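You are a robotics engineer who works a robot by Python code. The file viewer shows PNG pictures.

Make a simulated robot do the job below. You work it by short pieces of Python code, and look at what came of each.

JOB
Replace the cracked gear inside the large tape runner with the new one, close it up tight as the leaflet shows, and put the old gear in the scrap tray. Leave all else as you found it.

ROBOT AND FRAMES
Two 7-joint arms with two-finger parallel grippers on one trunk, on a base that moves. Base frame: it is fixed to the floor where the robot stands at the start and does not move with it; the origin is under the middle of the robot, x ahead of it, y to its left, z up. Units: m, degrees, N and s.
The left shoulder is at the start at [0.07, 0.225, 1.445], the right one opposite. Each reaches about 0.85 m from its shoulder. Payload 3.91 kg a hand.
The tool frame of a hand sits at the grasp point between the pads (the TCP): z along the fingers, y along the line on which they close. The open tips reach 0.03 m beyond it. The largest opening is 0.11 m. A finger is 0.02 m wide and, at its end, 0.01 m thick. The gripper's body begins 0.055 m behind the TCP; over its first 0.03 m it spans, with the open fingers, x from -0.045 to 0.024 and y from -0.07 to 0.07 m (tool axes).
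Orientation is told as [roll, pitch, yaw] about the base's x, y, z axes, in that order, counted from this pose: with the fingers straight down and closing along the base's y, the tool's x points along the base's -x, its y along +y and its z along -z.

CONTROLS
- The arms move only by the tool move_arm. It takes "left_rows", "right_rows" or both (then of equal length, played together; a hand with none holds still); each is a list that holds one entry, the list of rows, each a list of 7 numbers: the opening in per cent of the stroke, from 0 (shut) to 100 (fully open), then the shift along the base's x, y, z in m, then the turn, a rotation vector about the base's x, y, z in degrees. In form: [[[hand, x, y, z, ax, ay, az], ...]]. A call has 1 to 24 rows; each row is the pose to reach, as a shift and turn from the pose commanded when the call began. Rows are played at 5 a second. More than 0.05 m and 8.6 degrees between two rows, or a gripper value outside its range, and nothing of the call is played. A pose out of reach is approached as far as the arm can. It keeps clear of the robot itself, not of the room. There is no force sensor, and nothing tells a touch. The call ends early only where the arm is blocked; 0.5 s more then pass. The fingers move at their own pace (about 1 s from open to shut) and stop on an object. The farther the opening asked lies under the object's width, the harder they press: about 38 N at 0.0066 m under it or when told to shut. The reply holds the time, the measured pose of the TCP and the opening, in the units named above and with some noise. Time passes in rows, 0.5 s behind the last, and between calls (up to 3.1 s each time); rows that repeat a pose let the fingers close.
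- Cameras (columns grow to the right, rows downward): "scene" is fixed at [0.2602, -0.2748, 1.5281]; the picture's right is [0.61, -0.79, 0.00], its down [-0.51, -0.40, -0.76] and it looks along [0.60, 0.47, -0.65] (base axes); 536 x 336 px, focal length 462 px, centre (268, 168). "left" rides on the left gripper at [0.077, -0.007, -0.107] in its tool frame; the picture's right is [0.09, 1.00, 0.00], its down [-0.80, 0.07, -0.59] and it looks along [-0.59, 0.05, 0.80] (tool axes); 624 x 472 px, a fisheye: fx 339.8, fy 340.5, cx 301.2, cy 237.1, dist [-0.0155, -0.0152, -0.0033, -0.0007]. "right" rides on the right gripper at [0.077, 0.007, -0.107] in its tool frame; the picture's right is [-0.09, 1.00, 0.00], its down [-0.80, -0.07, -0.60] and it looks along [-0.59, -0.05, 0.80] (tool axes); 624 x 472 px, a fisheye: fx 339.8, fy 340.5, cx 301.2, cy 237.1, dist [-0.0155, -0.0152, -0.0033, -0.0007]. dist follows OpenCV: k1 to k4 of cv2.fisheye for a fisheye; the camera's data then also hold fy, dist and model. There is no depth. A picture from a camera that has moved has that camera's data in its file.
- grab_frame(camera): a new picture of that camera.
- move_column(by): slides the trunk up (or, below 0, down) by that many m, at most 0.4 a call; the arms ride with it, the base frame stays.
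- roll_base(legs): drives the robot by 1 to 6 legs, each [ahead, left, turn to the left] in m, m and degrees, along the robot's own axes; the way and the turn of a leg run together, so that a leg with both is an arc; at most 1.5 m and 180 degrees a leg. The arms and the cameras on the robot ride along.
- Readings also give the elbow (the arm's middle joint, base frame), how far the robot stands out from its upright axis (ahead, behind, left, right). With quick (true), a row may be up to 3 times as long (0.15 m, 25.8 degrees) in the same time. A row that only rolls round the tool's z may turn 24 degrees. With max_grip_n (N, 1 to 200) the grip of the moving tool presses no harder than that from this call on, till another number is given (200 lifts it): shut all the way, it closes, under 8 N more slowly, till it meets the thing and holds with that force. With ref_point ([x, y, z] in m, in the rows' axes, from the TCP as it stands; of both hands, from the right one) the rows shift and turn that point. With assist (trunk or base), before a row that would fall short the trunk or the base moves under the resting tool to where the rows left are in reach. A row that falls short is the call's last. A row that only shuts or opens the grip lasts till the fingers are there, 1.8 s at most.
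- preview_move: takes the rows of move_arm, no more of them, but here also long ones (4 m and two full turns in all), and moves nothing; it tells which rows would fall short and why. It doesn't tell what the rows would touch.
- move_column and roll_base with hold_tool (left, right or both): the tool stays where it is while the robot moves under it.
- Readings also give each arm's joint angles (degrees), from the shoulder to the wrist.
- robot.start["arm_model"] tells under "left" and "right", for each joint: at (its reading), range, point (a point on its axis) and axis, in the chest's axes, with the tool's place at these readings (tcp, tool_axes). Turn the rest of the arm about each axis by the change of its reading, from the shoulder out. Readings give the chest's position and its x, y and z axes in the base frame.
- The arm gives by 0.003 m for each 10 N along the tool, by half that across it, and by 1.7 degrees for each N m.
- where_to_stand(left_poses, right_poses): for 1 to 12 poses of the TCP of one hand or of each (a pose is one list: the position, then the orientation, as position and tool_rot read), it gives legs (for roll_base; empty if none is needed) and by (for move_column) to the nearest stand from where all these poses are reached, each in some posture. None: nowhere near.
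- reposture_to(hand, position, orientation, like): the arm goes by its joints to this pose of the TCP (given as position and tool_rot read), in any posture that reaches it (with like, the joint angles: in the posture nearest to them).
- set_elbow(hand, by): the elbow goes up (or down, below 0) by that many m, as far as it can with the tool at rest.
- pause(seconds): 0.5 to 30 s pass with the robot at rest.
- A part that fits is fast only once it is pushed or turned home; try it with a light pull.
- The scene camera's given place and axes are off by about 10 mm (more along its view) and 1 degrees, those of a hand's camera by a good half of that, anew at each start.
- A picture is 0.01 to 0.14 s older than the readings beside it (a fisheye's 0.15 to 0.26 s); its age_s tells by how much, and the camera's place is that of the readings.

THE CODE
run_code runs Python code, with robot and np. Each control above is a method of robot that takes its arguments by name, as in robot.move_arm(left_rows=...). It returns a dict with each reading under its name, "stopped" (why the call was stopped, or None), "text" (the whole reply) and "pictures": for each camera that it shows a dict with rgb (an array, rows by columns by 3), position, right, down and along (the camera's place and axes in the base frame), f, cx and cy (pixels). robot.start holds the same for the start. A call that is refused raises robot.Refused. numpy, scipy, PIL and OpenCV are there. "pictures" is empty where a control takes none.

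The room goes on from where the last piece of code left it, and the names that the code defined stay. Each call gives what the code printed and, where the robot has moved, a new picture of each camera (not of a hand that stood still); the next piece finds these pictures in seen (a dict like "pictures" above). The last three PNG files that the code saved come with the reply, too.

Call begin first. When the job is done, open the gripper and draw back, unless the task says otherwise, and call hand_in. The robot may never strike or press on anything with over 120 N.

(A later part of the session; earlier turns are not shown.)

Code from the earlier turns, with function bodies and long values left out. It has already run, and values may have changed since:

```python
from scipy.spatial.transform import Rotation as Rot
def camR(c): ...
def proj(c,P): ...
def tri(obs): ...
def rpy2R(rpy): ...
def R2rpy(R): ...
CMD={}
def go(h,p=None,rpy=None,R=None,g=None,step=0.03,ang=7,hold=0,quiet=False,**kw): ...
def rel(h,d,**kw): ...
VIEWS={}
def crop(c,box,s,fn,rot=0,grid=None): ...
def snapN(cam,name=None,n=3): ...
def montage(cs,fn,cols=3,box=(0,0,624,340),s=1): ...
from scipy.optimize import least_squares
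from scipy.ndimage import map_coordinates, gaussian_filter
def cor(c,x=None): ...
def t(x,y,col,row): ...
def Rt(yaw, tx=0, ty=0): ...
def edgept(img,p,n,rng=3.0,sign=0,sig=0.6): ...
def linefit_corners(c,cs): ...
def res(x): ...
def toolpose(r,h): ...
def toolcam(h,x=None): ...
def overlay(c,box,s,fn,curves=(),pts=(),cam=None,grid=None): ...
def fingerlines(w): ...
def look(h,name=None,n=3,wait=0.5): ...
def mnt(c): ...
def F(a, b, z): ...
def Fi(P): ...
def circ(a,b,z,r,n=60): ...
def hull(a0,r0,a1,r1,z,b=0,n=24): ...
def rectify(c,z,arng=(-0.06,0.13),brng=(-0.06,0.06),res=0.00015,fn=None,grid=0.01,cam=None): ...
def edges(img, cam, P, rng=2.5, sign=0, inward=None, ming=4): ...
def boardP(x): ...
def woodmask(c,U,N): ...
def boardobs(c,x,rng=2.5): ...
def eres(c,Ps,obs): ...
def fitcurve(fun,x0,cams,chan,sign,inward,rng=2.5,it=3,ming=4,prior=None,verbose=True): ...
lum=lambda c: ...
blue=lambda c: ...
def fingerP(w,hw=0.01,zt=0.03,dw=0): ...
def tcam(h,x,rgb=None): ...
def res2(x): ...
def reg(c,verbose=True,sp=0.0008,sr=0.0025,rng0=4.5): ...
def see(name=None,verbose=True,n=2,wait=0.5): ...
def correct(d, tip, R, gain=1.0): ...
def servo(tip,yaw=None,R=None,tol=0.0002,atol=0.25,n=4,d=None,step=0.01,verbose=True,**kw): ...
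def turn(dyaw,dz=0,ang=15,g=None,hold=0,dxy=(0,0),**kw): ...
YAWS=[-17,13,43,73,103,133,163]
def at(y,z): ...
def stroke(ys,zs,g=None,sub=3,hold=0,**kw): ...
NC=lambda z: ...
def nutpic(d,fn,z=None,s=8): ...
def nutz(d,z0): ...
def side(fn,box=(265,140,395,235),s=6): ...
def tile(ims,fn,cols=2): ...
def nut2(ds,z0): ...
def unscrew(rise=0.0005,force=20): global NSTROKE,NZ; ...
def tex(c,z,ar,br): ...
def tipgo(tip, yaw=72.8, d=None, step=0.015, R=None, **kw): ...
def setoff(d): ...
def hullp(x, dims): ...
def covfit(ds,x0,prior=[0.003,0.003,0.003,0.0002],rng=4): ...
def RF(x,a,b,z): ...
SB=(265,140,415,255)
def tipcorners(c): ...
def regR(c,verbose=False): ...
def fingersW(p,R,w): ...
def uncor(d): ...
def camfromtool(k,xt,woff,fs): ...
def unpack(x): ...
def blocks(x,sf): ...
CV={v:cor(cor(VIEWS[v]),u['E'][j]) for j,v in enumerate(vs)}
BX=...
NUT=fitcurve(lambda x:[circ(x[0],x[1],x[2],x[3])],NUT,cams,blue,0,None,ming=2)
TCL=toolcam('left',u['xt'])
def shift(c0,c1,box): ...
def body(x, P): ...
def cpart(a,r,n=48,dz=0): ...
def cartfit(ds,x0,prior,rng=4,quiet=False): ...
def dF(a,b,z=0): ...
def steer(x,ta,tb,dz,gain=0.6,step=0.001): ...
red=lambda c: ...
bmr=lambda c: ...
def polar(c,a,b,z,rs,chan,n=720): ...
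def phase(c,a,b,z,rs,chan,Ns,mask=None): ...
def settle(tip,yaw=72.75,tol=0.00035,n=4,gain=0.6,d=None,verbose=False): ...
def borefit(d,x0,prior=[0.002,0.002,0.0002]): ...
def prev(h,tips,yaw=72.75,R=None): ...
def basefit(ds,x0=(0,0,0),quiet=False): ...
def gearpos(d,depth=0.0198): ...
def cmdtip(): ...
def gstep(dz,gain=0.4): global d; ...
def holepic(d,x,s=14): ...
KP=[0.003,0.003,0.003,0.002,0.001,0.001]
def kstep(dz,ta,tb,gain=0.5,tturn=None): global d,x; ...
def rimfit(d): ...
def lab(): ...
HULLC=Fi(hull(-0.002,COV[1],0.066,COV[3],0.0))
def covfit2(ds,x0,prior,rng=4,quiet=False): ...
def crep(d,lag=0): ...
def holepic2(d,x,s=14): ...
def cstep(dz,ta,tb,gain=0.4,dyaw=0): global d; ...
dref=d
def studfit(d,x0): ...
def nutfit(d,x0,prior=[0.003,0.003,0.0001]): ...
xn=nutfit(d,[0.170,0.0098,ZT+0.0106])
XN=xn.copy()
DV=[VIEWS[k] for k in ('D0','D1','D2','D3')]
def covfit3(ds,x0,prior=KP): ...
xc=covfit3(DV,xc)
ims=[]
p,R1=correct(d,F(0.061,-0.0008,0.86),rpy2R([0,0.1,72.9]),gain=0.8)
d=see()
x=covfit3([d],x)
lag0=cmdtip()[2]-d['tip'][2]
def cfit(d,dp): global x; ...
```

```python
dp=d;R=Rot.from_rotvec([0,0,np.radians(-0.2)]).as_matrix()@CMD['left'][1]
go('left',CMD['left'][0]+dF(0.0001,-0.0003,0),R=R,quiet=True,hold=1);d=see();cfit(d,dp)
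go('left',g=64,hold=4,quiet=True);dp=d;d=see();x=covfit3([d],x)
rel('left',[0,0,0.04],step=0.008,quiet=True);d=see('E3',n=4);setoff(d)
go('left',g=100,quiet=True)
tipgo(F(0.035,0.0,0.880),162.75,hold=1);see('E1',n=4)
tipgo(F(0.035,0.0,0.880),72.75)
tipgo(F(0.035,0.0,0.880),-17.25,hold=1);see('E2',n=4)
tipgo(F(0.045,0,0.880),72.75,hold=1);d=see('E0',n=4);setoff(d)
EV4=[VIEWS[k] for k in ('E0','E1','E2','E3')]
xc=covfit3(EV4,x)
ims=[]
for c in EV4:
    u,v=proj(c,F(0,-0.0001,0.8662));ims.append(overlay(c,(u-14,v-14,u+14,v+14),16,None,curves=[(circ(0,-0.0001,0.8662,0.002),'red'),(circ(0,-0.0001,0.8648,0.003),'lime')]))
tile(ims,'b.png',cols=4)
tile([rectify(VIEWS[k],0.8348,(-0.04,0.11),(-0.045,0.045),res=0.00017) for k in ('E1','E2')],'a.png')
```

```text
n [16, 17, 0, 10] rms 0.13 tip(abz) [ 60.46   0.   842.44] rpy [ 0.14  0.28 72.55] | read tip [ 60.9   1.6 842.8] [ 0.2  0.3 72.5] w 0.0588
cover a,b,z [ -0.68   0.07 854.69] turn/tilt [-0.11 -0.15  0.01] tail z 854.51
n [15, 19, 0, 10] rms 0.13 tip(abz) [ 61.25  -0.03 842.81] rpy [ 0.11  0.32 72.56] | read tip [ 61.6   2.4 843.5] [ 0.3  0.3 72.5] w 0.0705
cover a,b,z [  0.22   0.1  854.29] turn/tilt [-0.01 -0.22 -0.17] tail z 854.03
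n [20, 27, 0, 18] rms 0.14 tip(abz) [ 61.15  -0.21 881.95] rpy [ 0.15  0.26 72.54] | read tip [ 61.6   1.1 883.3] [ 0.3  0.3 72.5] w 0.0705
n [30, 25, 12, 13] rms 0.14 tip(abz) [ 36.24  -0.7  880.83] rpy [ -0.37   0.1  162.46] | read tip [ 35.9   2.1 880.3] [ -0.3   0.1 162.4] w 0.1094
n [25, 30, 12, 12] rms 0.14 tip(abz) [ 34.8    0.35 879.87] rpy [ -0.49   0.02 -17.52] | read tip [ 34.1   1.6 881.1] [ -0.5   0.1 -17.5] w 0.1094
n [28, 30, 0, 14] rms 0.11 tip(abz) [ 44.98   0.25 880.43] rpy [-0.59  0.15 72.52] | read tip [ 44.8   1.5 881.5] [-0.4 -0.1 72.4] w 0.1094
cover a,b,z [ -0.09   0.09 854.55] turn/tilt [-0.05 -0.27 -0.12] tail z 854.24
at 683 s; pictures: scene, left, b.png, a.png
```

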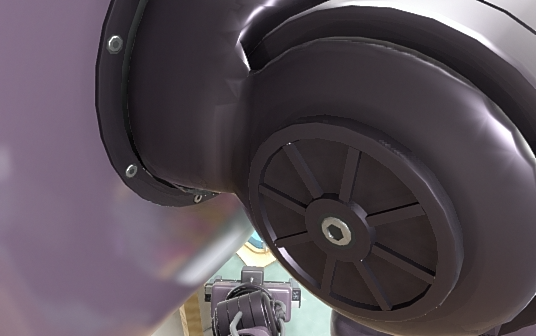

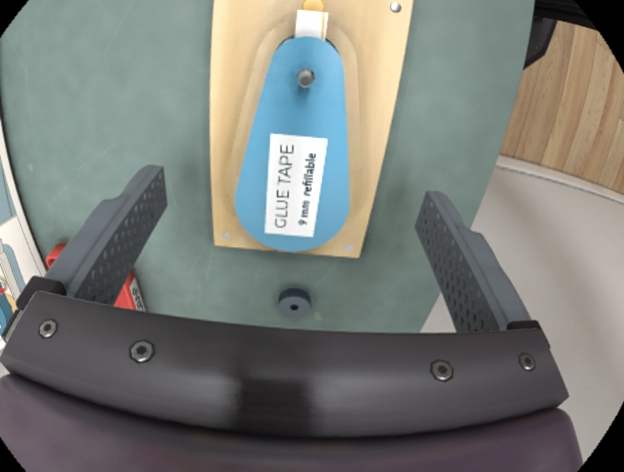

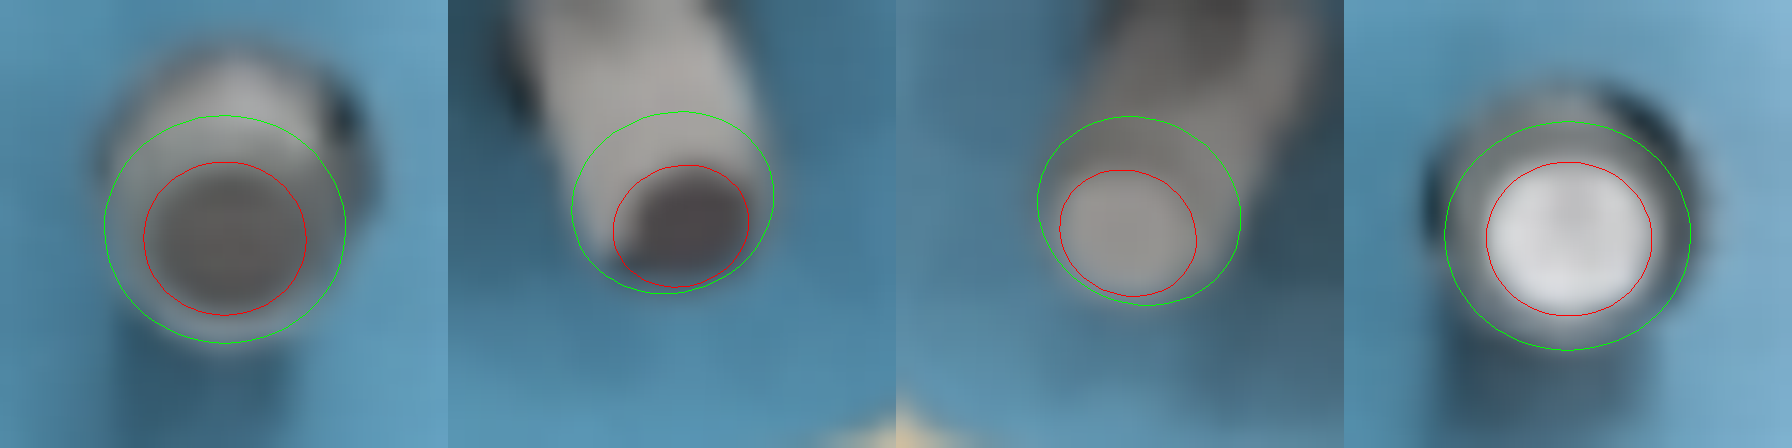

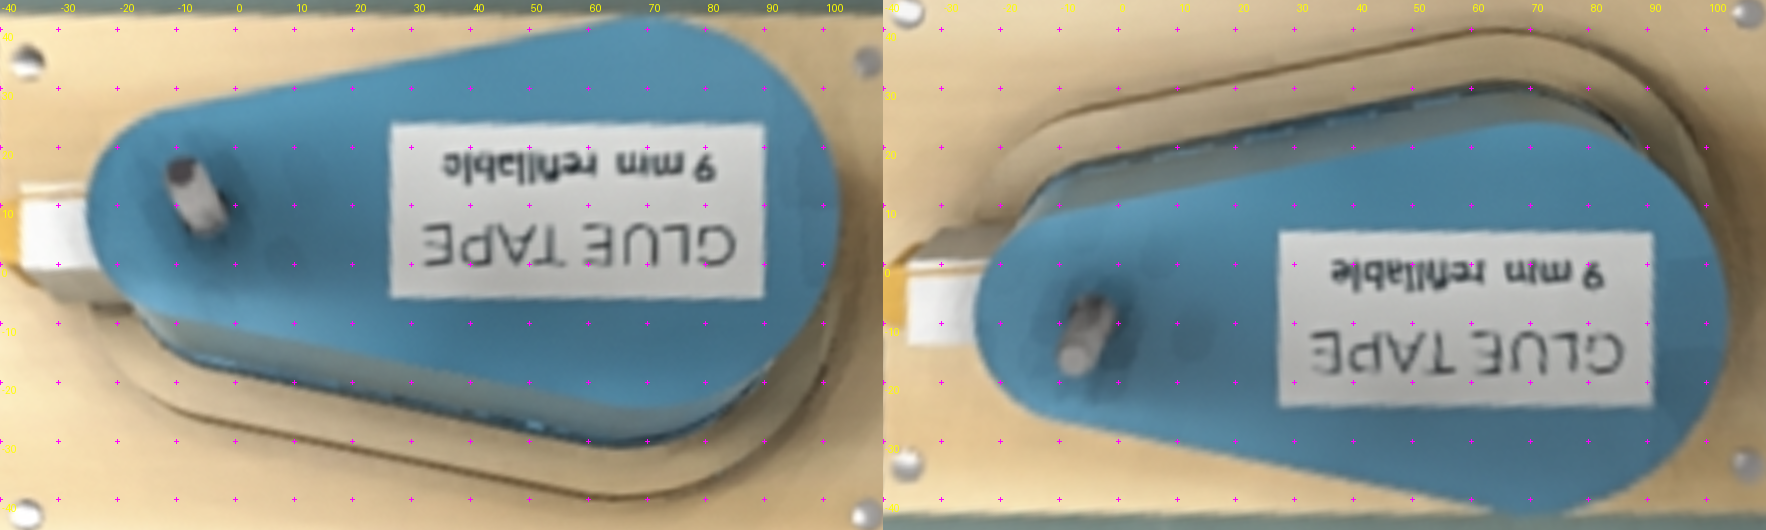

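```python
go('left',g=36,hold=2,quiet=True)
p,R1=correct(d,F(0.1703,0.0096,0.878),rpy2R([0,0.1,72.75]),gain=1.0);go('left',p,R=R1,step=0.015,quiet=True)
rel('left',[0,0,-0.044],step=0.008,quiet=True,hold=1);d=see();xn=nutfit(d,XN)
p,R1=correct(d,F(xn[0],xn[1],0.8255),rpy2R([0,0.1,72.75]),gain=0.8);go('left',p,R=R1,step=0.003,quiet=True,hold=1);d=see();xn=nutfit(d,xn)
for i in range(4):
    e=xn-Fi(d['tip'])-[0.0002,0,0.0075];print('e',e*1000)
    if np.abs(e).max()<0.00045: break
    rel('left',dF(*(np.array([0.6,0.6,0.8])*e)),quiet=True,step=0.002,hold=1);d=see();xn=nutfit(d,xn)
go('left',g=0,hold=5,max_grip_n=15,quiet=True);d=see('nut_regrip',n=4);xn=nutfit(d,xn);dg=d
NH=d['vR'].T@(F(*xn)-d['tip']);print('in hand',NH*1000)
rel('left',[0,0,0.01],step=0.003,quiet=True);rel('left',[0,0,0.05],step=0.008,quiet=True);d=see();setoff(d)
xn2=nutfit(d,Fi(d['tip']+d['vR']@NH),prior=[0.003,0.003,0.00001]);NH=d['vR'].T@(F(*xn2)-d['tip']);print('in hand',NH*1000)
tile([crop(c,(245,150,345,250),6,None) for c in (dg,d)],'a.png')
```

```text
n [4, 6, 0, 18] rms 0.13 tip(abz) [171.6    9.77 834.02] rpy [ 0.31 -0.13 72.78] | read tip [171.6  10.  832.9] [ 0.5 -0.1 72.8] w 0.0437
nut hole [170.61   9.57 828.3 ]
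n [4, 6, 0, 18] rms 0.12 tip(abz) [170.5    9.28 826.37] rpy [ 0.12  0.29 72.76] | read tip [171.3  10.6 827.1] [ 0.   0.2 72.8] w 0.0406
nut hole [170.59   9.48 828.29]
e [-0.1137  0.1983 -5.573 ]
n [4, 6, 0, 18] rms 0.12 tip(abz) [170.04   9.55 822.04] rpy [-0.08  0.28 72.73] | read tip [169.6  10.8 822.7] [ 0.   0.2 72.8] w 0.0406
nut hole [170.55   9.58 828.29]
e [ 0.3123  0.0352 -1.2451]
n [4, 6, 0, 18] rms 0.14 tip(abz) [170.53   9.22 820.67] rpy [ 0.03  0.16 72.74] | read tip [171.    9.5 821.6] [ 0.   0.2 72.8] w 0.0406
nut hole [170.65   9.61 828.29]
e [-0.0776  0.3905  0.1235]
n [4, 6, 0, 18] rms 0.12 tip(abz) [170.61   9.4  820.94] rpy [ 0.1   0.05 72.75] | read tip [171.6  10.9 821.7] [ 0.1  0.  72.7] w 0.0236
nut hole [171.87   9.41 828.29]
in hand [-1.2539  0.0217 -7.3521]
n [5, 6, 0, 18] rms 0.11 tip(abz) [169.51   9.93 882.05] rpy [ 0.05  0.05 72.8 ] | read tip [170.    9.6 882.4] [ 0.1  0.  72.7] w 0.0236
nut hole [170.77   9.94 889.4 ]
in hand [-1.2526  0.0204 -7.3521]
at 704 s; pictures: scene, left, a.png
```

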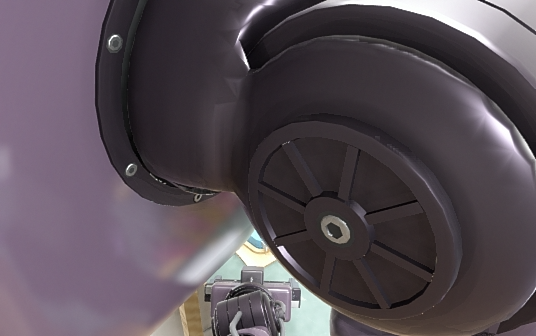

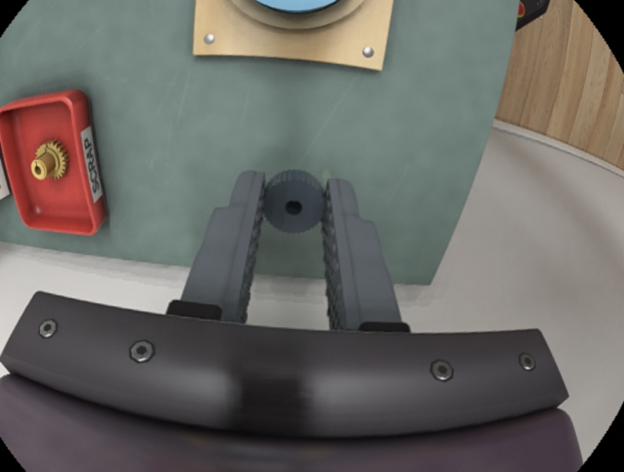

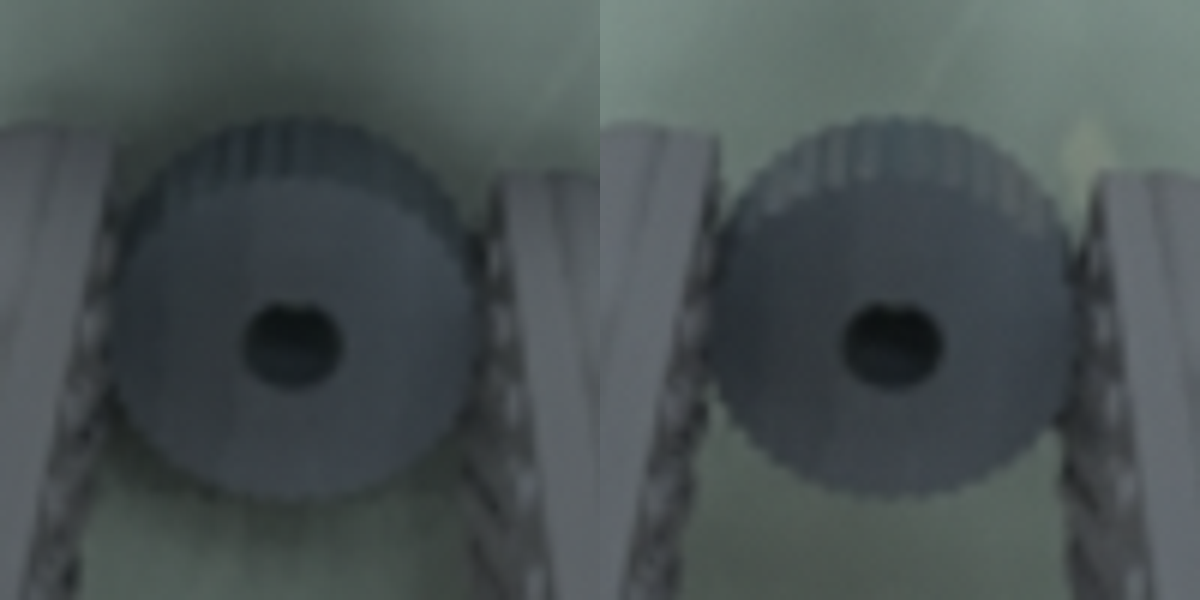

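```python
def inhand(c):
    t_=dict(TCL);t_['rgb']=c['rgb'];return t_
ph=np.linspace(0,2*np.pi,73)
def tcirc(x,y,z,r): return np.c_[x+r*np.cos(ph),y+r*np.sin(ph),np.full(73,0.03+z)]
def nuthand(c,z=None):
    t_=inhand(c);sel=np.abs(np.cos(ph))>0.45
    f=lambda x:[tcirc(x[0],x[1],x[2],NUT[3])]
    x=fitcurve(f,[-0.001,0,z or -0.0075],[t_],lum,0,None,rng=2.5,ming=1.5,prior=[0.003,0.0001,0.003 if z is None else 1e-5],verbose=False)
    h=fitcurve(lambda x:[tcirc(x[0],x[1],x[2],x[3])],[x[0],x[1],x[2],0.0033],[t_],lum,0,None,rng=2.5,ming=1.5,prior=[0.003,0.003,1e-5,0.001],verbose=False)
    print('outline',x*1000,'hole',h*1000)
    return overlay(t_,(250,160,340,245),7,None,curves=[(f(x)[0],'red'),(tcirc(*h),'red'),(tcirc(x[0],x[1],x[2]+0.0095,NUT[3]),'yellow')])
ims=[nuthand(d,-0.00735),nuthand(VIEWS['nut_up'],-0.00735),nuthand(VIEWS['nut_rel'],-0.00735),nuthand(VIEWS['n0'],-0.0085)]
for k in ('nut_low','nut_up4','n0','n1'):
    c=VIEWS[k];e=np.zeros(6)
    for it in range(3):
        o=boardobs(cor(c,e),BX,4 if it==0 else 2);e=least_squares(lambda e:np.r_[eres(cor(c,e),boardP(BX),o)/0.5,e[:3]/0.003,e[3:]/0.003],e,x_scale=0.001,loss='soft_l1').x
    c2=cor(c,e);vR=camR(c2)@camR(TCL).T;print(k,Fi(c2['position']-vR@TCL['position']+0.03*vR[:,2])*1000)
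tile(ims,'a.png')
```

```text
outline [-1.1996 -0.0099 -7.3501] hole [-1.2833  0.0451 -7.3501  3.279 ]
outline [-1.0144  0.0058 -7.3501] hole [-1.1207  0.0865 -7.3501  3.2229]
outline [-1.2518 -0.4844 -7.3501] hole [-1.5285 -0.4305 -7.3501  3.2885]
outline [ 0.1495  0.5121 -8.5001] hole [ 0.4273  0.2636 -8.5001  3.0159]
nut_low [  0.9507   0.0536 860.6941]
nut_up4 [  0.8845   1.0046 864.6323]
n0 [ -0.4481  -0.3753 855.6203]
n1 [ -0.6459   0.3537 855.4722]
at 704 s; pictures: a.png
```

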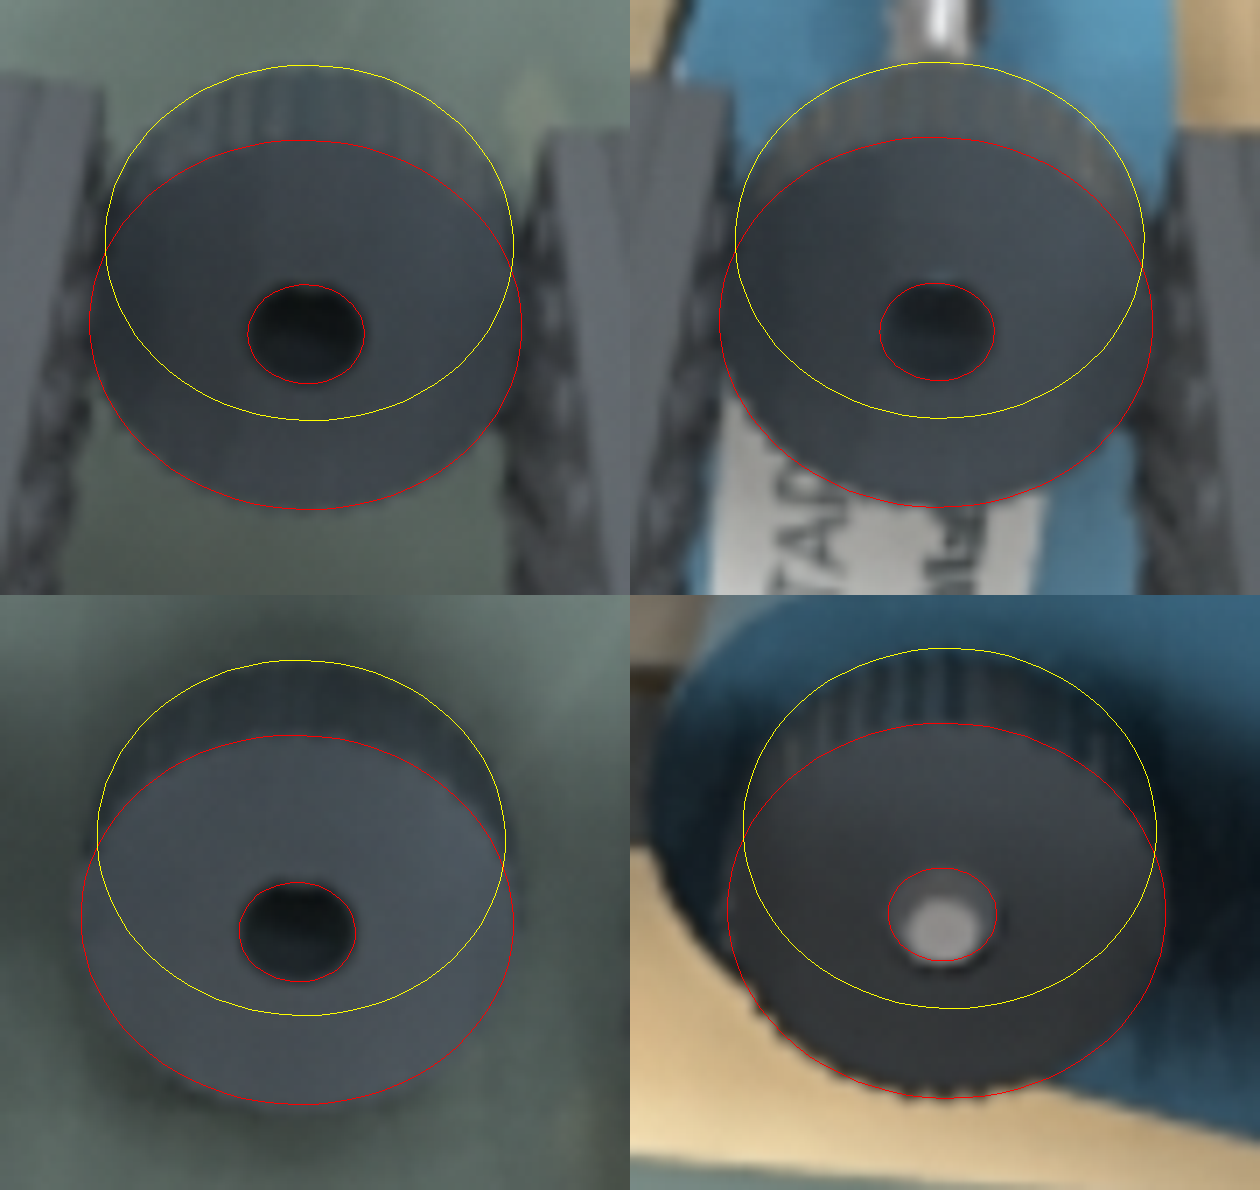

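```python
tipgo(F(-0.0005,0,0.885),72.75,step=0.015);tipgo(F(-0.0005,0,0.873),72.75,step=0.004,hold=1);d=see();setoff(d)
dR=regR(snapN('right',None,6))
def nutcurves(off,col):
    c0=Fi(d['tip']+d['vR']@np.array(off));return [(circ(c0[0],c0[1],c0[2],NUT[3]),col),(circ(c0[0],c0[1],c0[2]-0.0095,NUT[3]),col)]
box=(280,185,345,245)
base=fingersW(d['vp'],d['vR'],d['w'])+[(F(-0.0001,-0.0001,np.linspace(0.855,0.8662,3)),'lime')]
tile([crop(dR,box,10,None).rotate(180),overlay(dR,box,10,None,curves=base+nutcurves([-0.00125,0,-0.00735],'red')).rotate(180),overlay(dR,box,10,None,curves=base+nutcurves([0,0,-0.0094],'yellow')).rotate(180)],'a.png',cols=3)
```

```text
n [17, 16, 18, 1] rms 0.13 tip(abz) [ -0.75  -1.14 873.24] rpy [-0.33  0.23 72.8 ] | read tip [  0.    0.2 872.4] [-0.3  0.2 72.8] w 0.0236
at 709 s; pictures: scene, left, a.png
```

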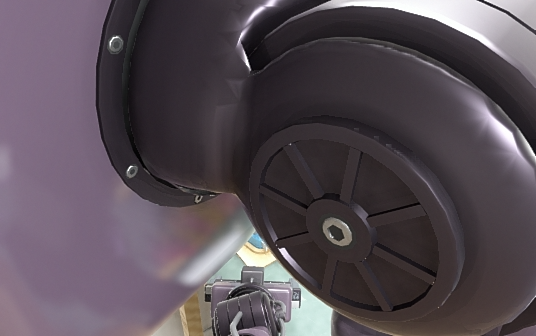

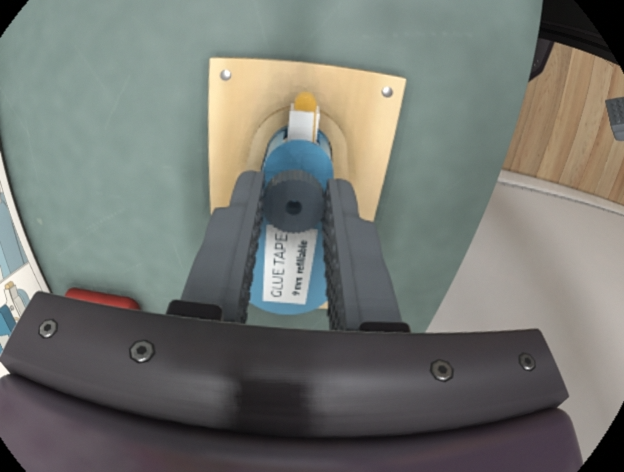

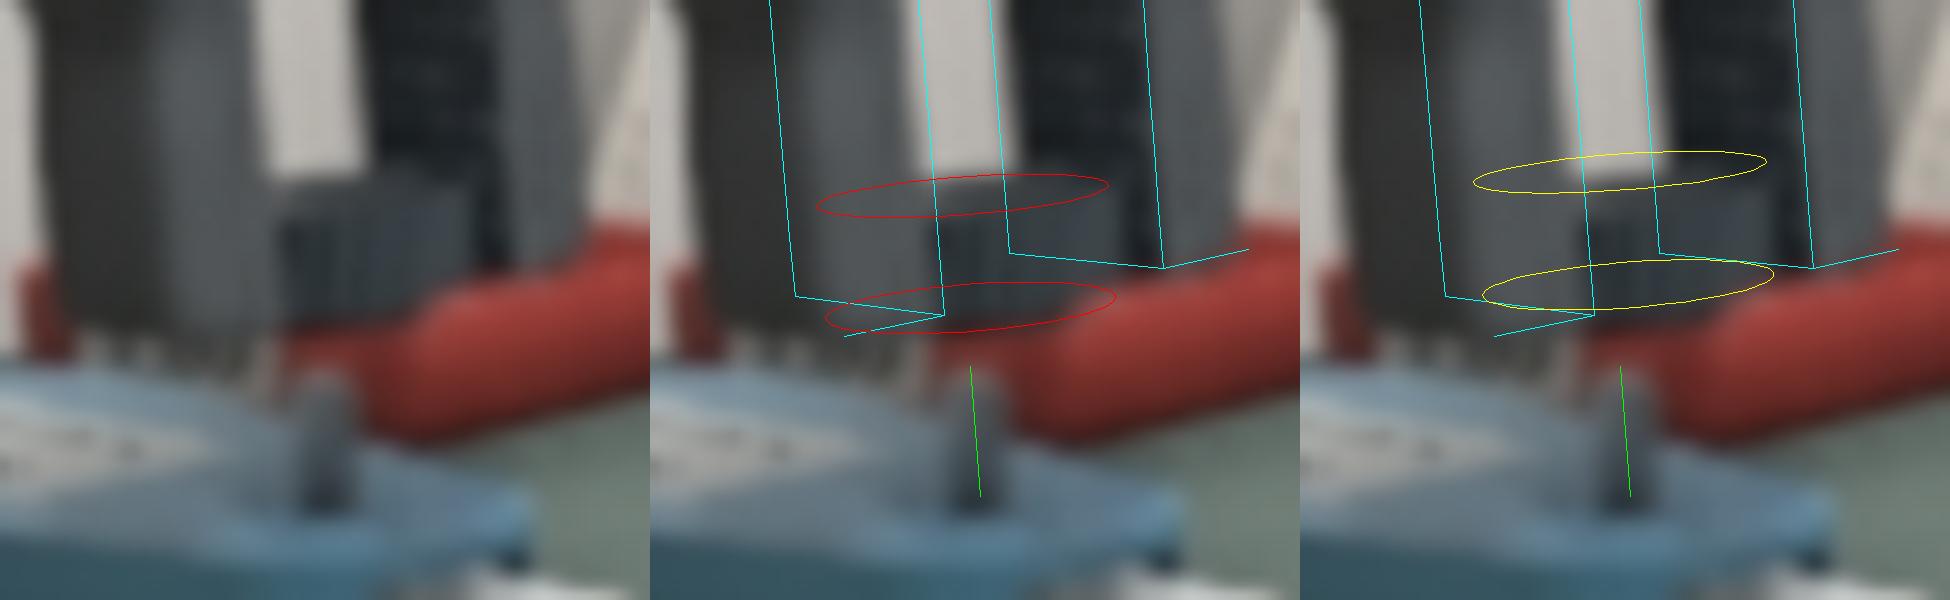

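```python
NH=np.array([-0.0006,0,-0.0083]);STUD=np.array([-0.0001,-0.00012])
def nstep(dz,gain=0.4):
    global d
    g=Fi(d['tip']+d['vR']@(NH+[0,0,0.009]));e=STUD-g[:2]
    rel('left',dF(gain*e[0],gain*e[1],-dz),quiet=True,step=0.00075);d=see(verbose=False)
    lag=d['tip'][2]-cmdtip()[2]+lag0
    print('bottom',np.round(Fi(d['tip']+d['vR']@(NH+[0,0,0.009]))*1000,2),'tipz %.2f lag %.2f'%(d['tip'][2]*1000,lag*1000),shift(dref,d,(275,190,312,225)),np.round(R2rpy(d['vR']),2))
    return lag
p,R1=correct(d,F(-0.0007,-0.00012,0.871),rpy2R([0,0.05,72.75]),gain=0.7);go('left',p,R=R1,quiet=True,step=0.002,hold=1);d=see()
dref=d;lag0=cmdtip()[2]-d['tip'][2];print(lag0)
for i in range(3):
    g=Fi(d['tip']+d['vR']@(NH+[0,0,0.009]))
    if np.abs(STUD-g[:2]).max()<0.0003: break
    nstep(0.0003,0.55)
for i in range(12):
    if nstep(0.0013)>0.0017: print('stop');break
    if d['tip'][2]<0.858: break
tile([side(None,SB,5),crop(d,(240,140,350,250),5,None)],'a.png')
```

```text
n [17, 15, 18, 1] rms 0.12 tip(abz) [ -1.23  -0.19 871.37] rpy [-0.39  0.23 72.79] | read tip [ -1.2   0.2 872. ] [-0.2  0.2 72.8] w 0.0236
0.00046542907441293746
bottom [  0.06  -0.33 870.02] tipz 870.72 lag -0.34 [-0.05 -0.02  1.  ] [-0.41  0.25 72.78]
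bottom [ -0.15   0.17 869.36] tipz 870.06 lag 0.29 [-0.03 -0.03  1.  ] [-0.41  0.22 72.76]
bottom [  0.83   0.01 868.06] tipz 868.76 lag 0.30 [ 0.01 -0.05  1.  ] [-0.39  0.24 72.75]
bottom [  0.23   0.03 866.43] tipz 867.14 lag -0.03 [ 0.06 -0.07  0.99] [-0.36  0.18 72.8 ]
bottom [  0.08  -0.48 864.41] tipz 865.11 lag -0.76 [ 0.07 -0.23  0.97] [-0.39  0.22 72.76]
bottom [ -0.14   0.07 863.67] tipz 864.37 lag -0.20 [ 0.18 -0.37  0.93] [-0.32  0.18 72.76]
bottom [ -0.3   -0.26 862.28] tipz 862.98 lag -0.29 [-0.13  0.19  0.94] [-0.38  0.16 72.73]
bottom [  0.03  -0.02 861.1 ] tipz 861.80 lag -0.17 [0.04 0.91 0.94] [-0.39  0.17 72.74]
bottom [ -0.4    0.2  859.85] tipz 860.55 lag -0.12 [-0.02  3.44  0.7 ] [-0.31  0.2  72.77]
bottom [  0.06  -0.22 859.37] tipz 860.07 lag 0.71 [-0.1   3.38  0.72] [-0.24  0.21 72.78]
bottom [  0.26  -0.2  859.29] tipz 859.99 lag 1.93 [0.17 2.96 0.8 ] [-0.34  0.2  72.8 ]
stop
at 722 s; pictures: scene, left, a.png
```

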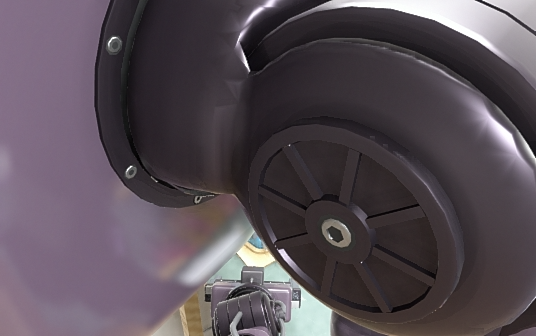

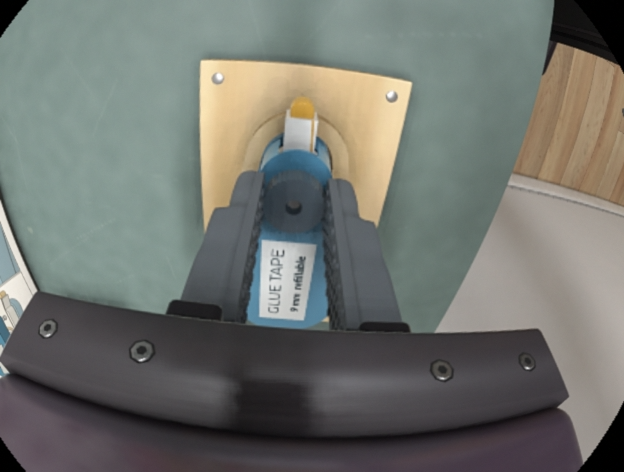

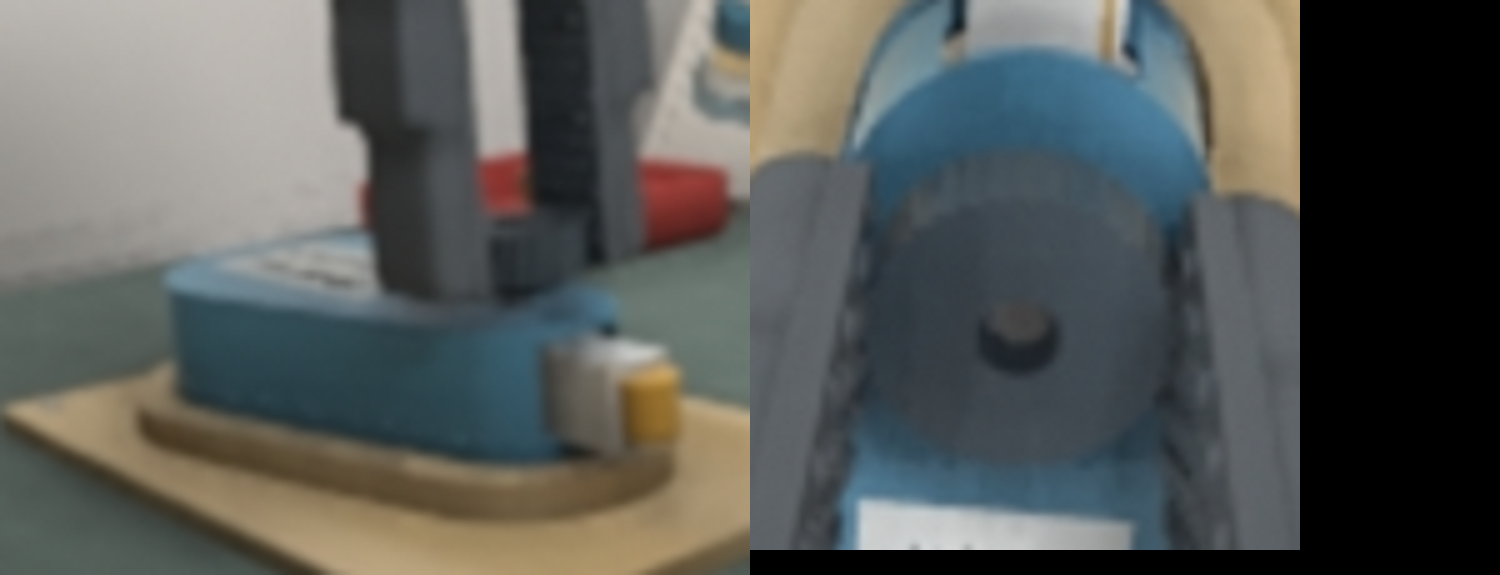

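```python
rel('left',[0,0,0.0008],quiet=True)
for k in range(3):
    r=turn(-30,dz=-0.00008,ang=8);d=see()
rel('left',[0,0,0.0009],quiet=True)
go('left',g=36,hold=4,quiet=True);d2=see();d=d2
base=CMD['left'][0]+(F(0,0,0.86)-d['tip'])-np.array([0,0,0.86])
TAB={y:base.copy() for y in YAWS}
NC=lambda z:F(0,0,z)
stroke(YAWS[1:],[0.861]*6,sub=2);d1=see()
NZ=nut2([d1,d2],0.8685)[2]
ERR={y:[] for y in YAWS}
for rep in range(2):
    for y in YAWS[::-1]:
        r=stroke([y],[0.86],sub=4);d=see(verbose=False);e=NC(0.86)-d['tip'];print(y,np.round(Fi(d['tip'])*1000,2),end='; ')
        ERR[y].append(TAB[y]+e)
    print(d['r']['left_joint angles'])
    T=np.array([np.mean(ERR[y],0) for y in YAWS]);Ts=T.copy();Ts[1:-1]=0.25*T[:-2]+0.5*T[1:-1]+0.25*T[2:]
    for y,v in zip(YAWS,Ts): TAB[y]=v
    stroke(YAWS[1:],[0.8605]*6,sub=2)
d=see();print(Ts)
tile([nutpic(d1,None,NZ,s=5),nutpic(d2,None,NZ,s=5),side(None,SB,4)],'a.png',cols=3)
```

```text
n [22, 30, 18, 6] rms 0.11 tip(abz) [ -0.77   0.4  859.82] rpy [-0.12  0.   42.46] | read tip [ -0.3   2.1 861.5] [ 0.   0.  42.4] w 0.0236
n [13, 30, 18, 8] rms 0.12 tip(abz) [ -0.84   0.39 859.73] rpy [-0.13  0.19 12.54] | read tip [ -0.4   2.  861.3] [-0.1  0.1 12.5] w 0.0236
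n [10, 30, 18, 17] rms 0.15 tip(abz) [ -0.57   0.36 859.67] rpy [ -0.11   0.31 -17.63] | read tip [ -0.4   1.9 861.2] [  0.    0.3 -17.6] w 0.0236
n [14, 30, 15, 17] rms 0.14 tip(abz) [ -0.15   0.75 858.55] rpy [ -0.07   0.32 -17.63] | read tip [ -1.6   2.3 859.8] [  0.1   0.4 -17.6] w 0.0397
n [30, 15, 13, 18] rms 0.12 tip(abz) [  0.07  -0.86 861.5 ] rpy [ -0.45   0.16 162.76] | read tip [ -1.    0.4 863.1] [ -0.3   0.2 162.9] w 0.0397
nut a,b,z [ -0.68   0.27 868.53]
163 [ -0.04  -0.61 861.04]; 133 [  0.04  -1.11 860.45]; 103 [  0.31  -1.59 860.69]; 73 [  0.56  -0.55 860.84]; 43 [ -0.34  -0.89 860.05]; 13 [ -0.22  -1.06 860.5 ]; -17 [  0.73  -0.38 860.11]; [3.9, 4.9, -17.3, 80.9, -42.3, -81.1, 41.8]
163 [ -0.26  -0.23 859.7 ]; 133 [ -0.7   -0.61 859.4 ]; 103 [ -0.89   0.76 859.95]; 73 [ -1.12  -0.87 860.07]; 43 [ -0.29  -0.34 860.43]; 13 [ -0.61   0.07 860.29]; -17 [ -0.91  -0.46 860.49]; [4.1, 5.0, -17.4, 80.7, -43.1, -80.8, 42.6]
n [30, 15, 13, 18] rms 0.11 tip(abz) [  0.18  -0.75 860.23] rpy [ -0.33   0.19 162.86] | read tip [  0.8  -0.  861.8] [ -0.3   0.2 162.8] w 0.0397
[[0.7164 0.0764 0.0311]
 [0.7163 0.077  0.031 ]
 [0.7161 0.0771 0.0309]
 [0.716  0.077  0.0308]
 [0.716  0.077  0.0309]
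 [0.716  0.0771 0.0309]
 [0.7164 0.0769 0.0305]]
at 763 s; pictures: scene, left, a.png
```

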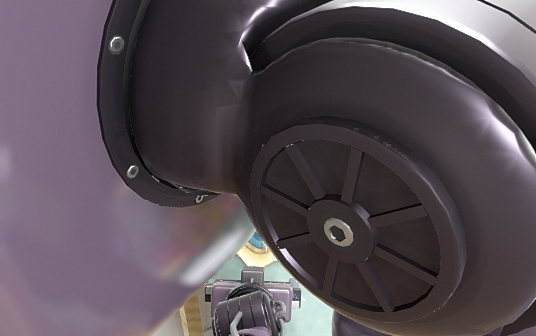

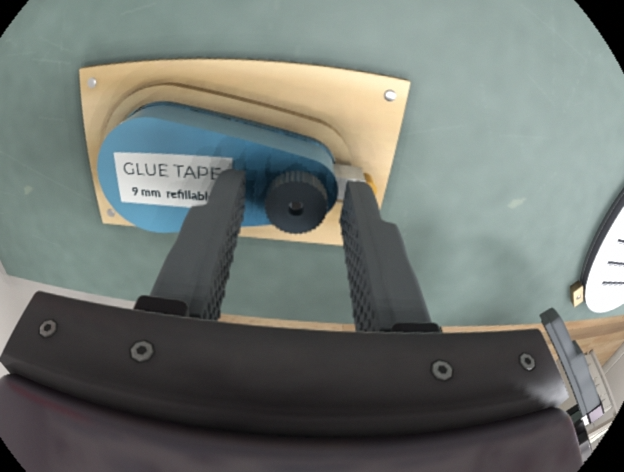

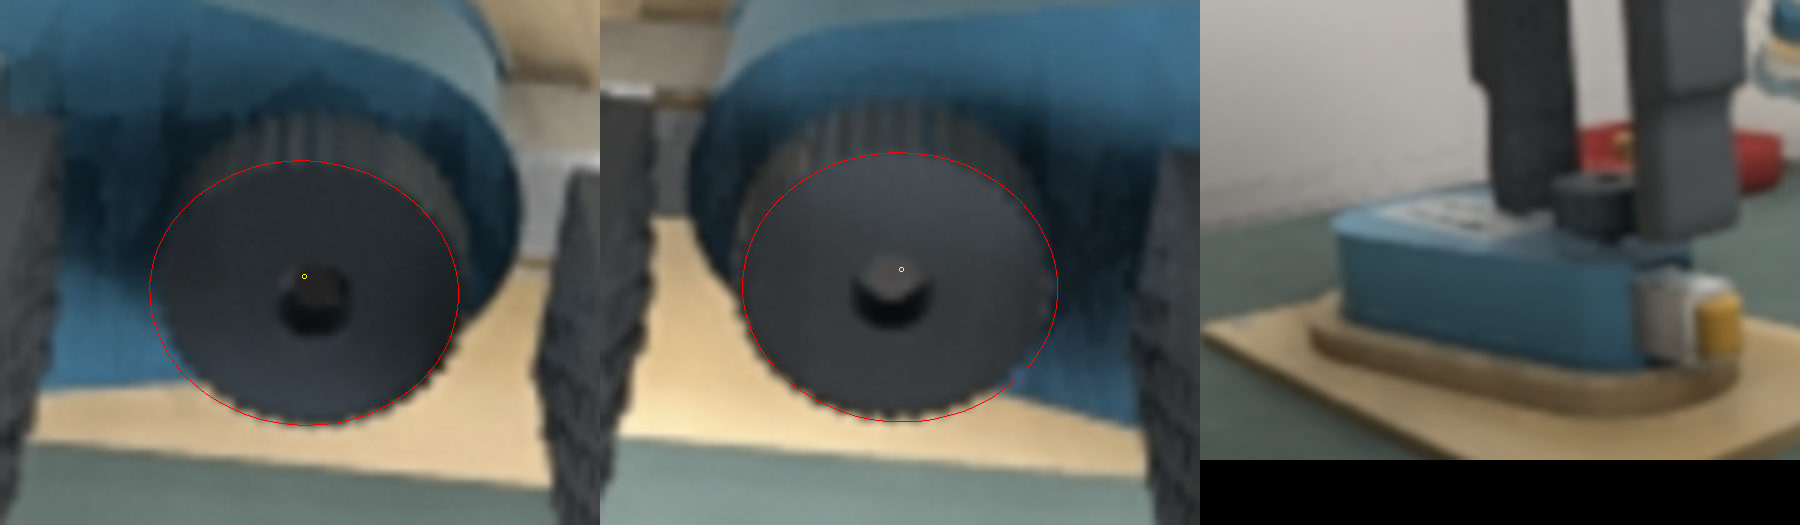

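```python
def screw(force=15,press=0.0007,drop=0.0005):
    global NZ
    z=NZ-0.008
    stroke([163],[z])
    r=go('left',g=0,hold=5,max_grip_n=force,quiet=True);w=r['left_grip_width']
    r=stroke(YAWS[::-1][1:],z-press-drop*np.arange(1,7)/6,sub=3)
    if r.get('bad'): return None
    print('w',w,r['left_grip_width'],'yaw',r['left_tool_rot'][2])
    stroke([-17],[z-drop])
    r=go('left',g=36,hold=4,quiet=True);d1=see(verbose=False)
    stroke(YAWS[1:],[z]*6,sub=2);d2=see()
    NZ=nut2([d1,d2],NZ-drop)[2];covfit3([d1,d2],[0,0,0,0.8543,0,0])
    return [nutpic(d1,None,NZ,s=5),nutpic(d2,None,NZ,s=5)]
ims=[]
for i in range(3):
    o=screw()
    if o is None: break
    ims+=o[:1]
tile(ims+[side(None,SB,4)],'a.png',cols=2)
```

```text
w 0.0237 0.0237 yaw -17.5
n [30, 15, 14, 18] rms 0.12 tip(abz) [  0.79  -1.12 860.2 ] rpy [ -0.33  -0.03 162.83] | read tip [  0.1   0.9 861.1] [ -0.3  -0.1 162.8] w 0.0398
nut a,b,z [ -0.6   -0.21 867.99]
cover a,b,z [ -0.66  -0.21 854.48] turn/tilt [-0.   -0.14 -0.2 ] tail z 854.32
w 0.0235 0.0235 yaw -17.5
n [30, 15, 13, 18] rms 0.11 tip(abz) [ -0.47  -1.2  859.67] rpy [ -0.08   0.09 162.74] | read tip [ -0.8   0.5 861.1] [ -0.1   0.  162.5] w 0.0399
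nut a,b,z [  0.09  -0.52 867.54]
cover a,b,z [ -0.09  -0.55 854.57] turn/tilt [ 0.06 -0.15 -0.12] tail z 854.4
w 0.0237 0.0237 yaw -17.2
n [30, 15, 13, 18] rms 0.10 tip(abz) [ -0.43  -0.78 859.31] rpy [ -0.29   0.1  162.56] | read tip [ -0.    1.  859.4] [ -0.2   0.2 162.4] w 0.0397
nut a,b,z [ -0.54  -0.3  867.07]
cover a,b,z [ -0.76  -0.33 854.59] turn/tilt [-0.05 -0.21  0.07] tail z 854.36
at 804 s; pictures: scene, a.png
```

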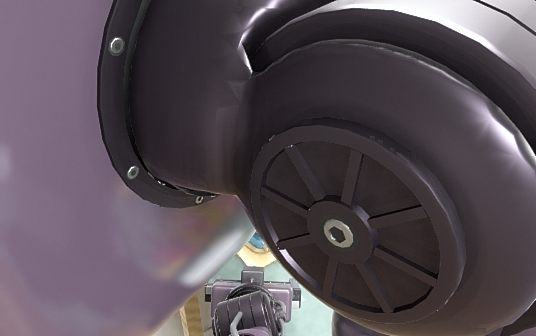

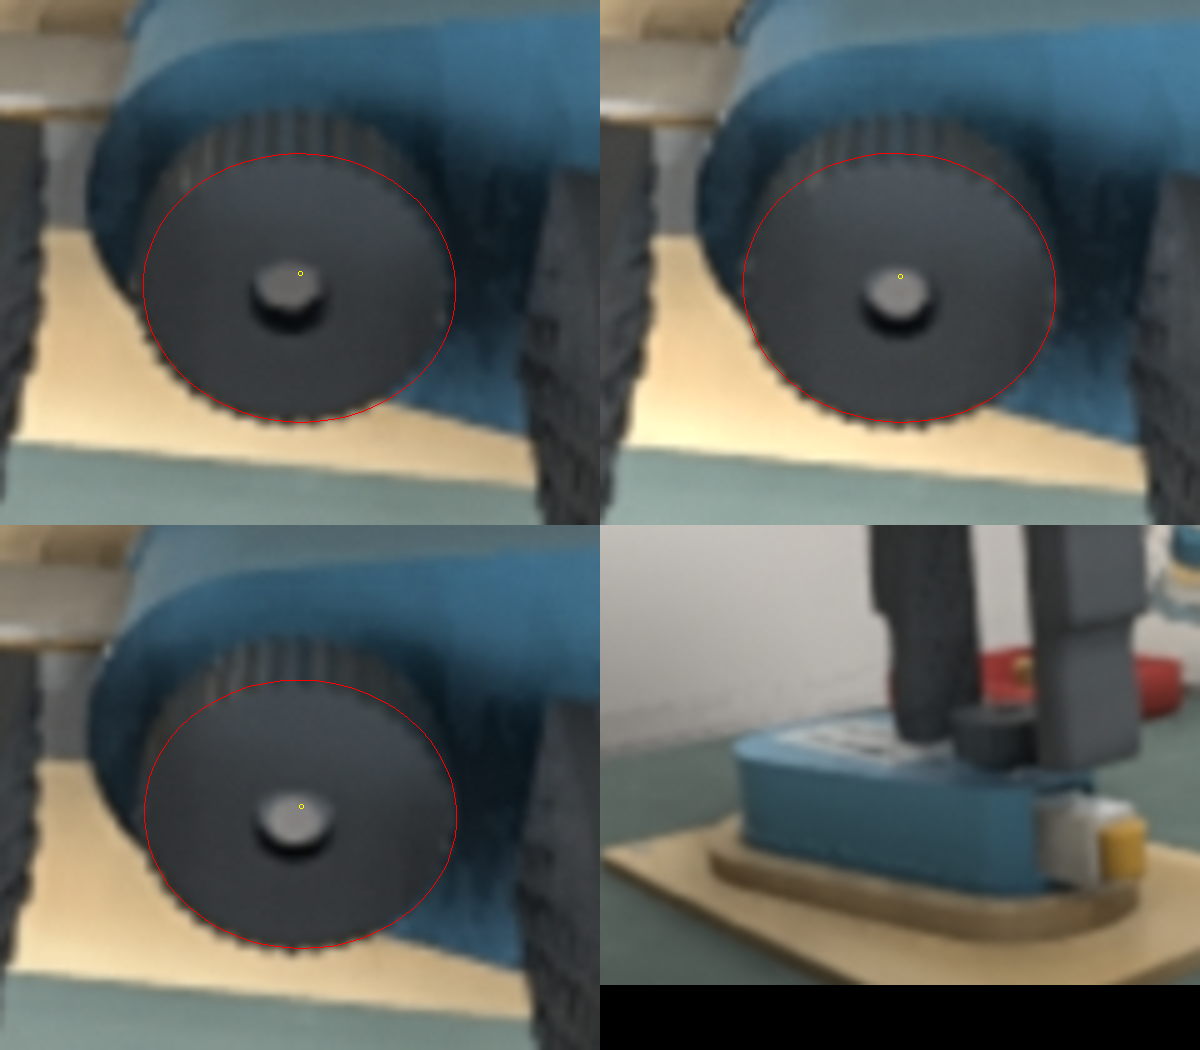

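```python
for y in YAWS: TAB[y]=TAB[y]+dF(0.0002,0.0003)
ims=[]
for i in range(3):
    o=screw(press=0.0003)
    if o is None: break
    ims+=o[:1]
tile(ims+[side(None,SB,4)],'a.png',cols=2)
```

```text
w 0.0235 0.0235 yaw -17.4
n [30, 15, 13, 18] rms 0.11 tip(abz) [ -0.58  -0.84 858.76] rpy [ -0.17   0.11 162.52] | read tip [ -0.2   0.9 859.4] [ -0.1   0.1 162.5] w 0.0397
nut a,b,z [ -0.49   0.59 866.57]
cover a,b,z [ -0.87   0.7  854.58] turn/tilt [-1.08 -0.17 -0.26] tail z 854.39
w 0.0235 0.0236 yaw -17.3
n [30, 15, 14, 18] rms 0.14 tip(abz) [ -0.2    0.25 857.31] rpy [ -0.33   0.04 162.79] | read tip [ -0.6   3.1 858.3] [ -0.3   0.  162.8] w 0.0396
nut a,b,z [ -0.29  -0.45 865.99]
cover a,b,z [ -0.57  -0.35 854.65] turn/tilt [-0.17 -0.25 -0.09] tail z 854.36
w 0.0237 0.0237 yaw -17.3
n [30, 15, 13, 18] rms 0.11 tip(abz) [ -0.37  -0.12 857.31] rpy [ -0.45   0.09 162.67] | read tip [  0.4   1.4 858.1] [ -0.4   0.1 162.6] w 0.0395
nut a,b,z [ -0.66   0.36 865.5 ]
cover a,b,z [ -0.98   0.6  854.61] turn/tilt [-0.89 -0.18 -0.19] tail z 854.4
at 844 s; pictures: scene, a.png
```

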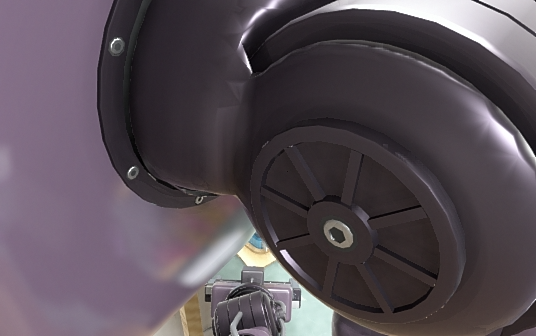

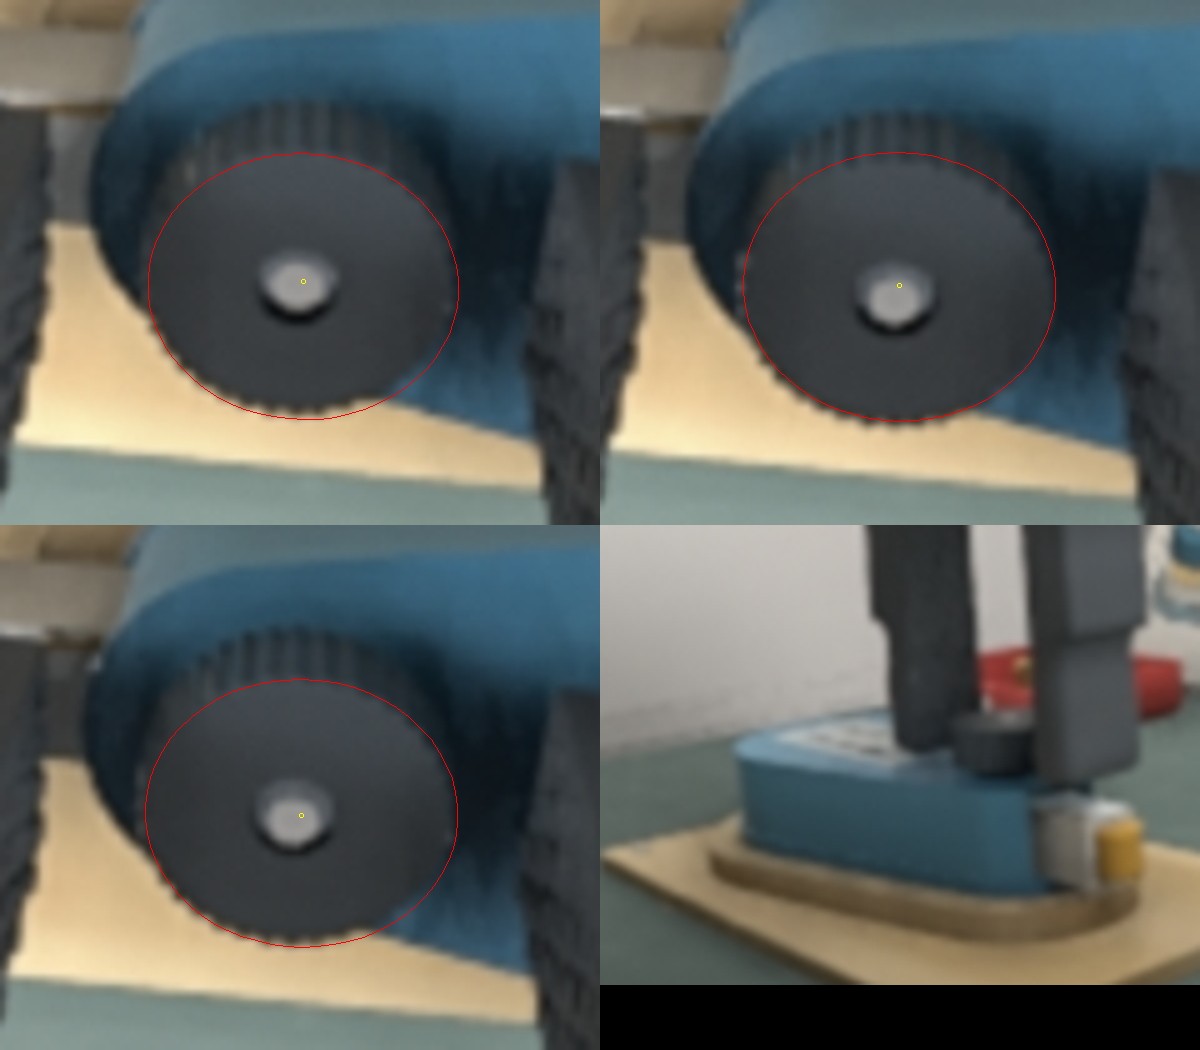

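```python
o=screw(press=0.0003)
def knurl(c,ztop):
    # knurl phase in the tool frame, from the side that faces the camera
    t_=inhand(c);zt=-(ztop-c['tip'][2])
    x=fitcurve(lambda x:[tcirc(x[0],x[1],zt,NUT[3])],[0,0],[t_],lum,0,None,rng=3,ming=1.5,prior=[0.002,0.002],verbose=False)
    an=np.radians(np.arange(-42,42,0.25));zs=zt+np.linspace(0.002,0.007,8)
    P=np.stack([x[0]+NUT[3]*np.cos(an)[None]+0*zs[:,None],x[1]+NUT[3]*np.sin(an)[None]+0*zs[:,None],0.03+zs[:,None]+0*an[None]],-1)
    uv=proj(t_,P);p=map_coordinates(lum(c),[uv[...,1],uv[...,0]],order=3).mean(0);p=(p-gaussian_filter(p,24))*np.hanning(len(p))
    amp,N=max((abs(np.sum(p*np.exp(-1j*N*an))),N) for N in range(24,60))
    N0=KN[0] or N;z_=np.sum(p*np.exp(-1j*N0*an))
    return N,round(abs(z_)/len(p)*4,2),round(float(np.degrees(-np.angle(z_))/N0),2)
KN=[None]
print([knurl(VIEWS[k],z) for k,z in (('n0',0.8646),('n1',0.8646),('n5',0.865))])
def atf(y,z):
    T=np.array([TAB[k] for k in YAWS]);return np.array([np.interp(y,YAWS,T[:,i]) for i in range(3)])+[0,0,z]
z=NZ-0.008
stroke([163],[z]);go('left',g=0,hold=5,max_grip_n=15,quiet=True);d=see(n=4);print(knurl(d,NZ))
tile(o+[nutpic(d,None,NZ,s=5)],'a.png',cols=3)
```

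```text
w 0.0236 0.0236 yaw -17.5
n [30, 15, 14, 18] rms 0.12 tip(abz) [  0.17  -0.76 856.92] rpy [ -0.53   0.12 162.93] | read tip [  0.1   1.1 858. ] [ -0.4   0.  162.9] w 0.0395
nut a,b,z [ -0.47  -0.34 864.98]
cover a,b,z [ -0.8   -0.08 854.5 ] turn/tilt [-0.41 -0.14 -0.06] tail z 854.34
[(33, np.float64(4.81), 2.05), (35, np.float64(4.88), 1.78), (35, np.float64(4.07), 1.76)]
n [30, 10, 15, 18] rms 0.13 tip(abz) [ -0.05  -0.34 856.31] rpy [ -0.5   -0.08 162.85] | read tip [  1.    1.2 858. ] [ -0.5  -0.2 162.9] w 0.0234
(36, np.float64(3.63), -2.07)
at 862 s; pictures: scene, left, a.png
```

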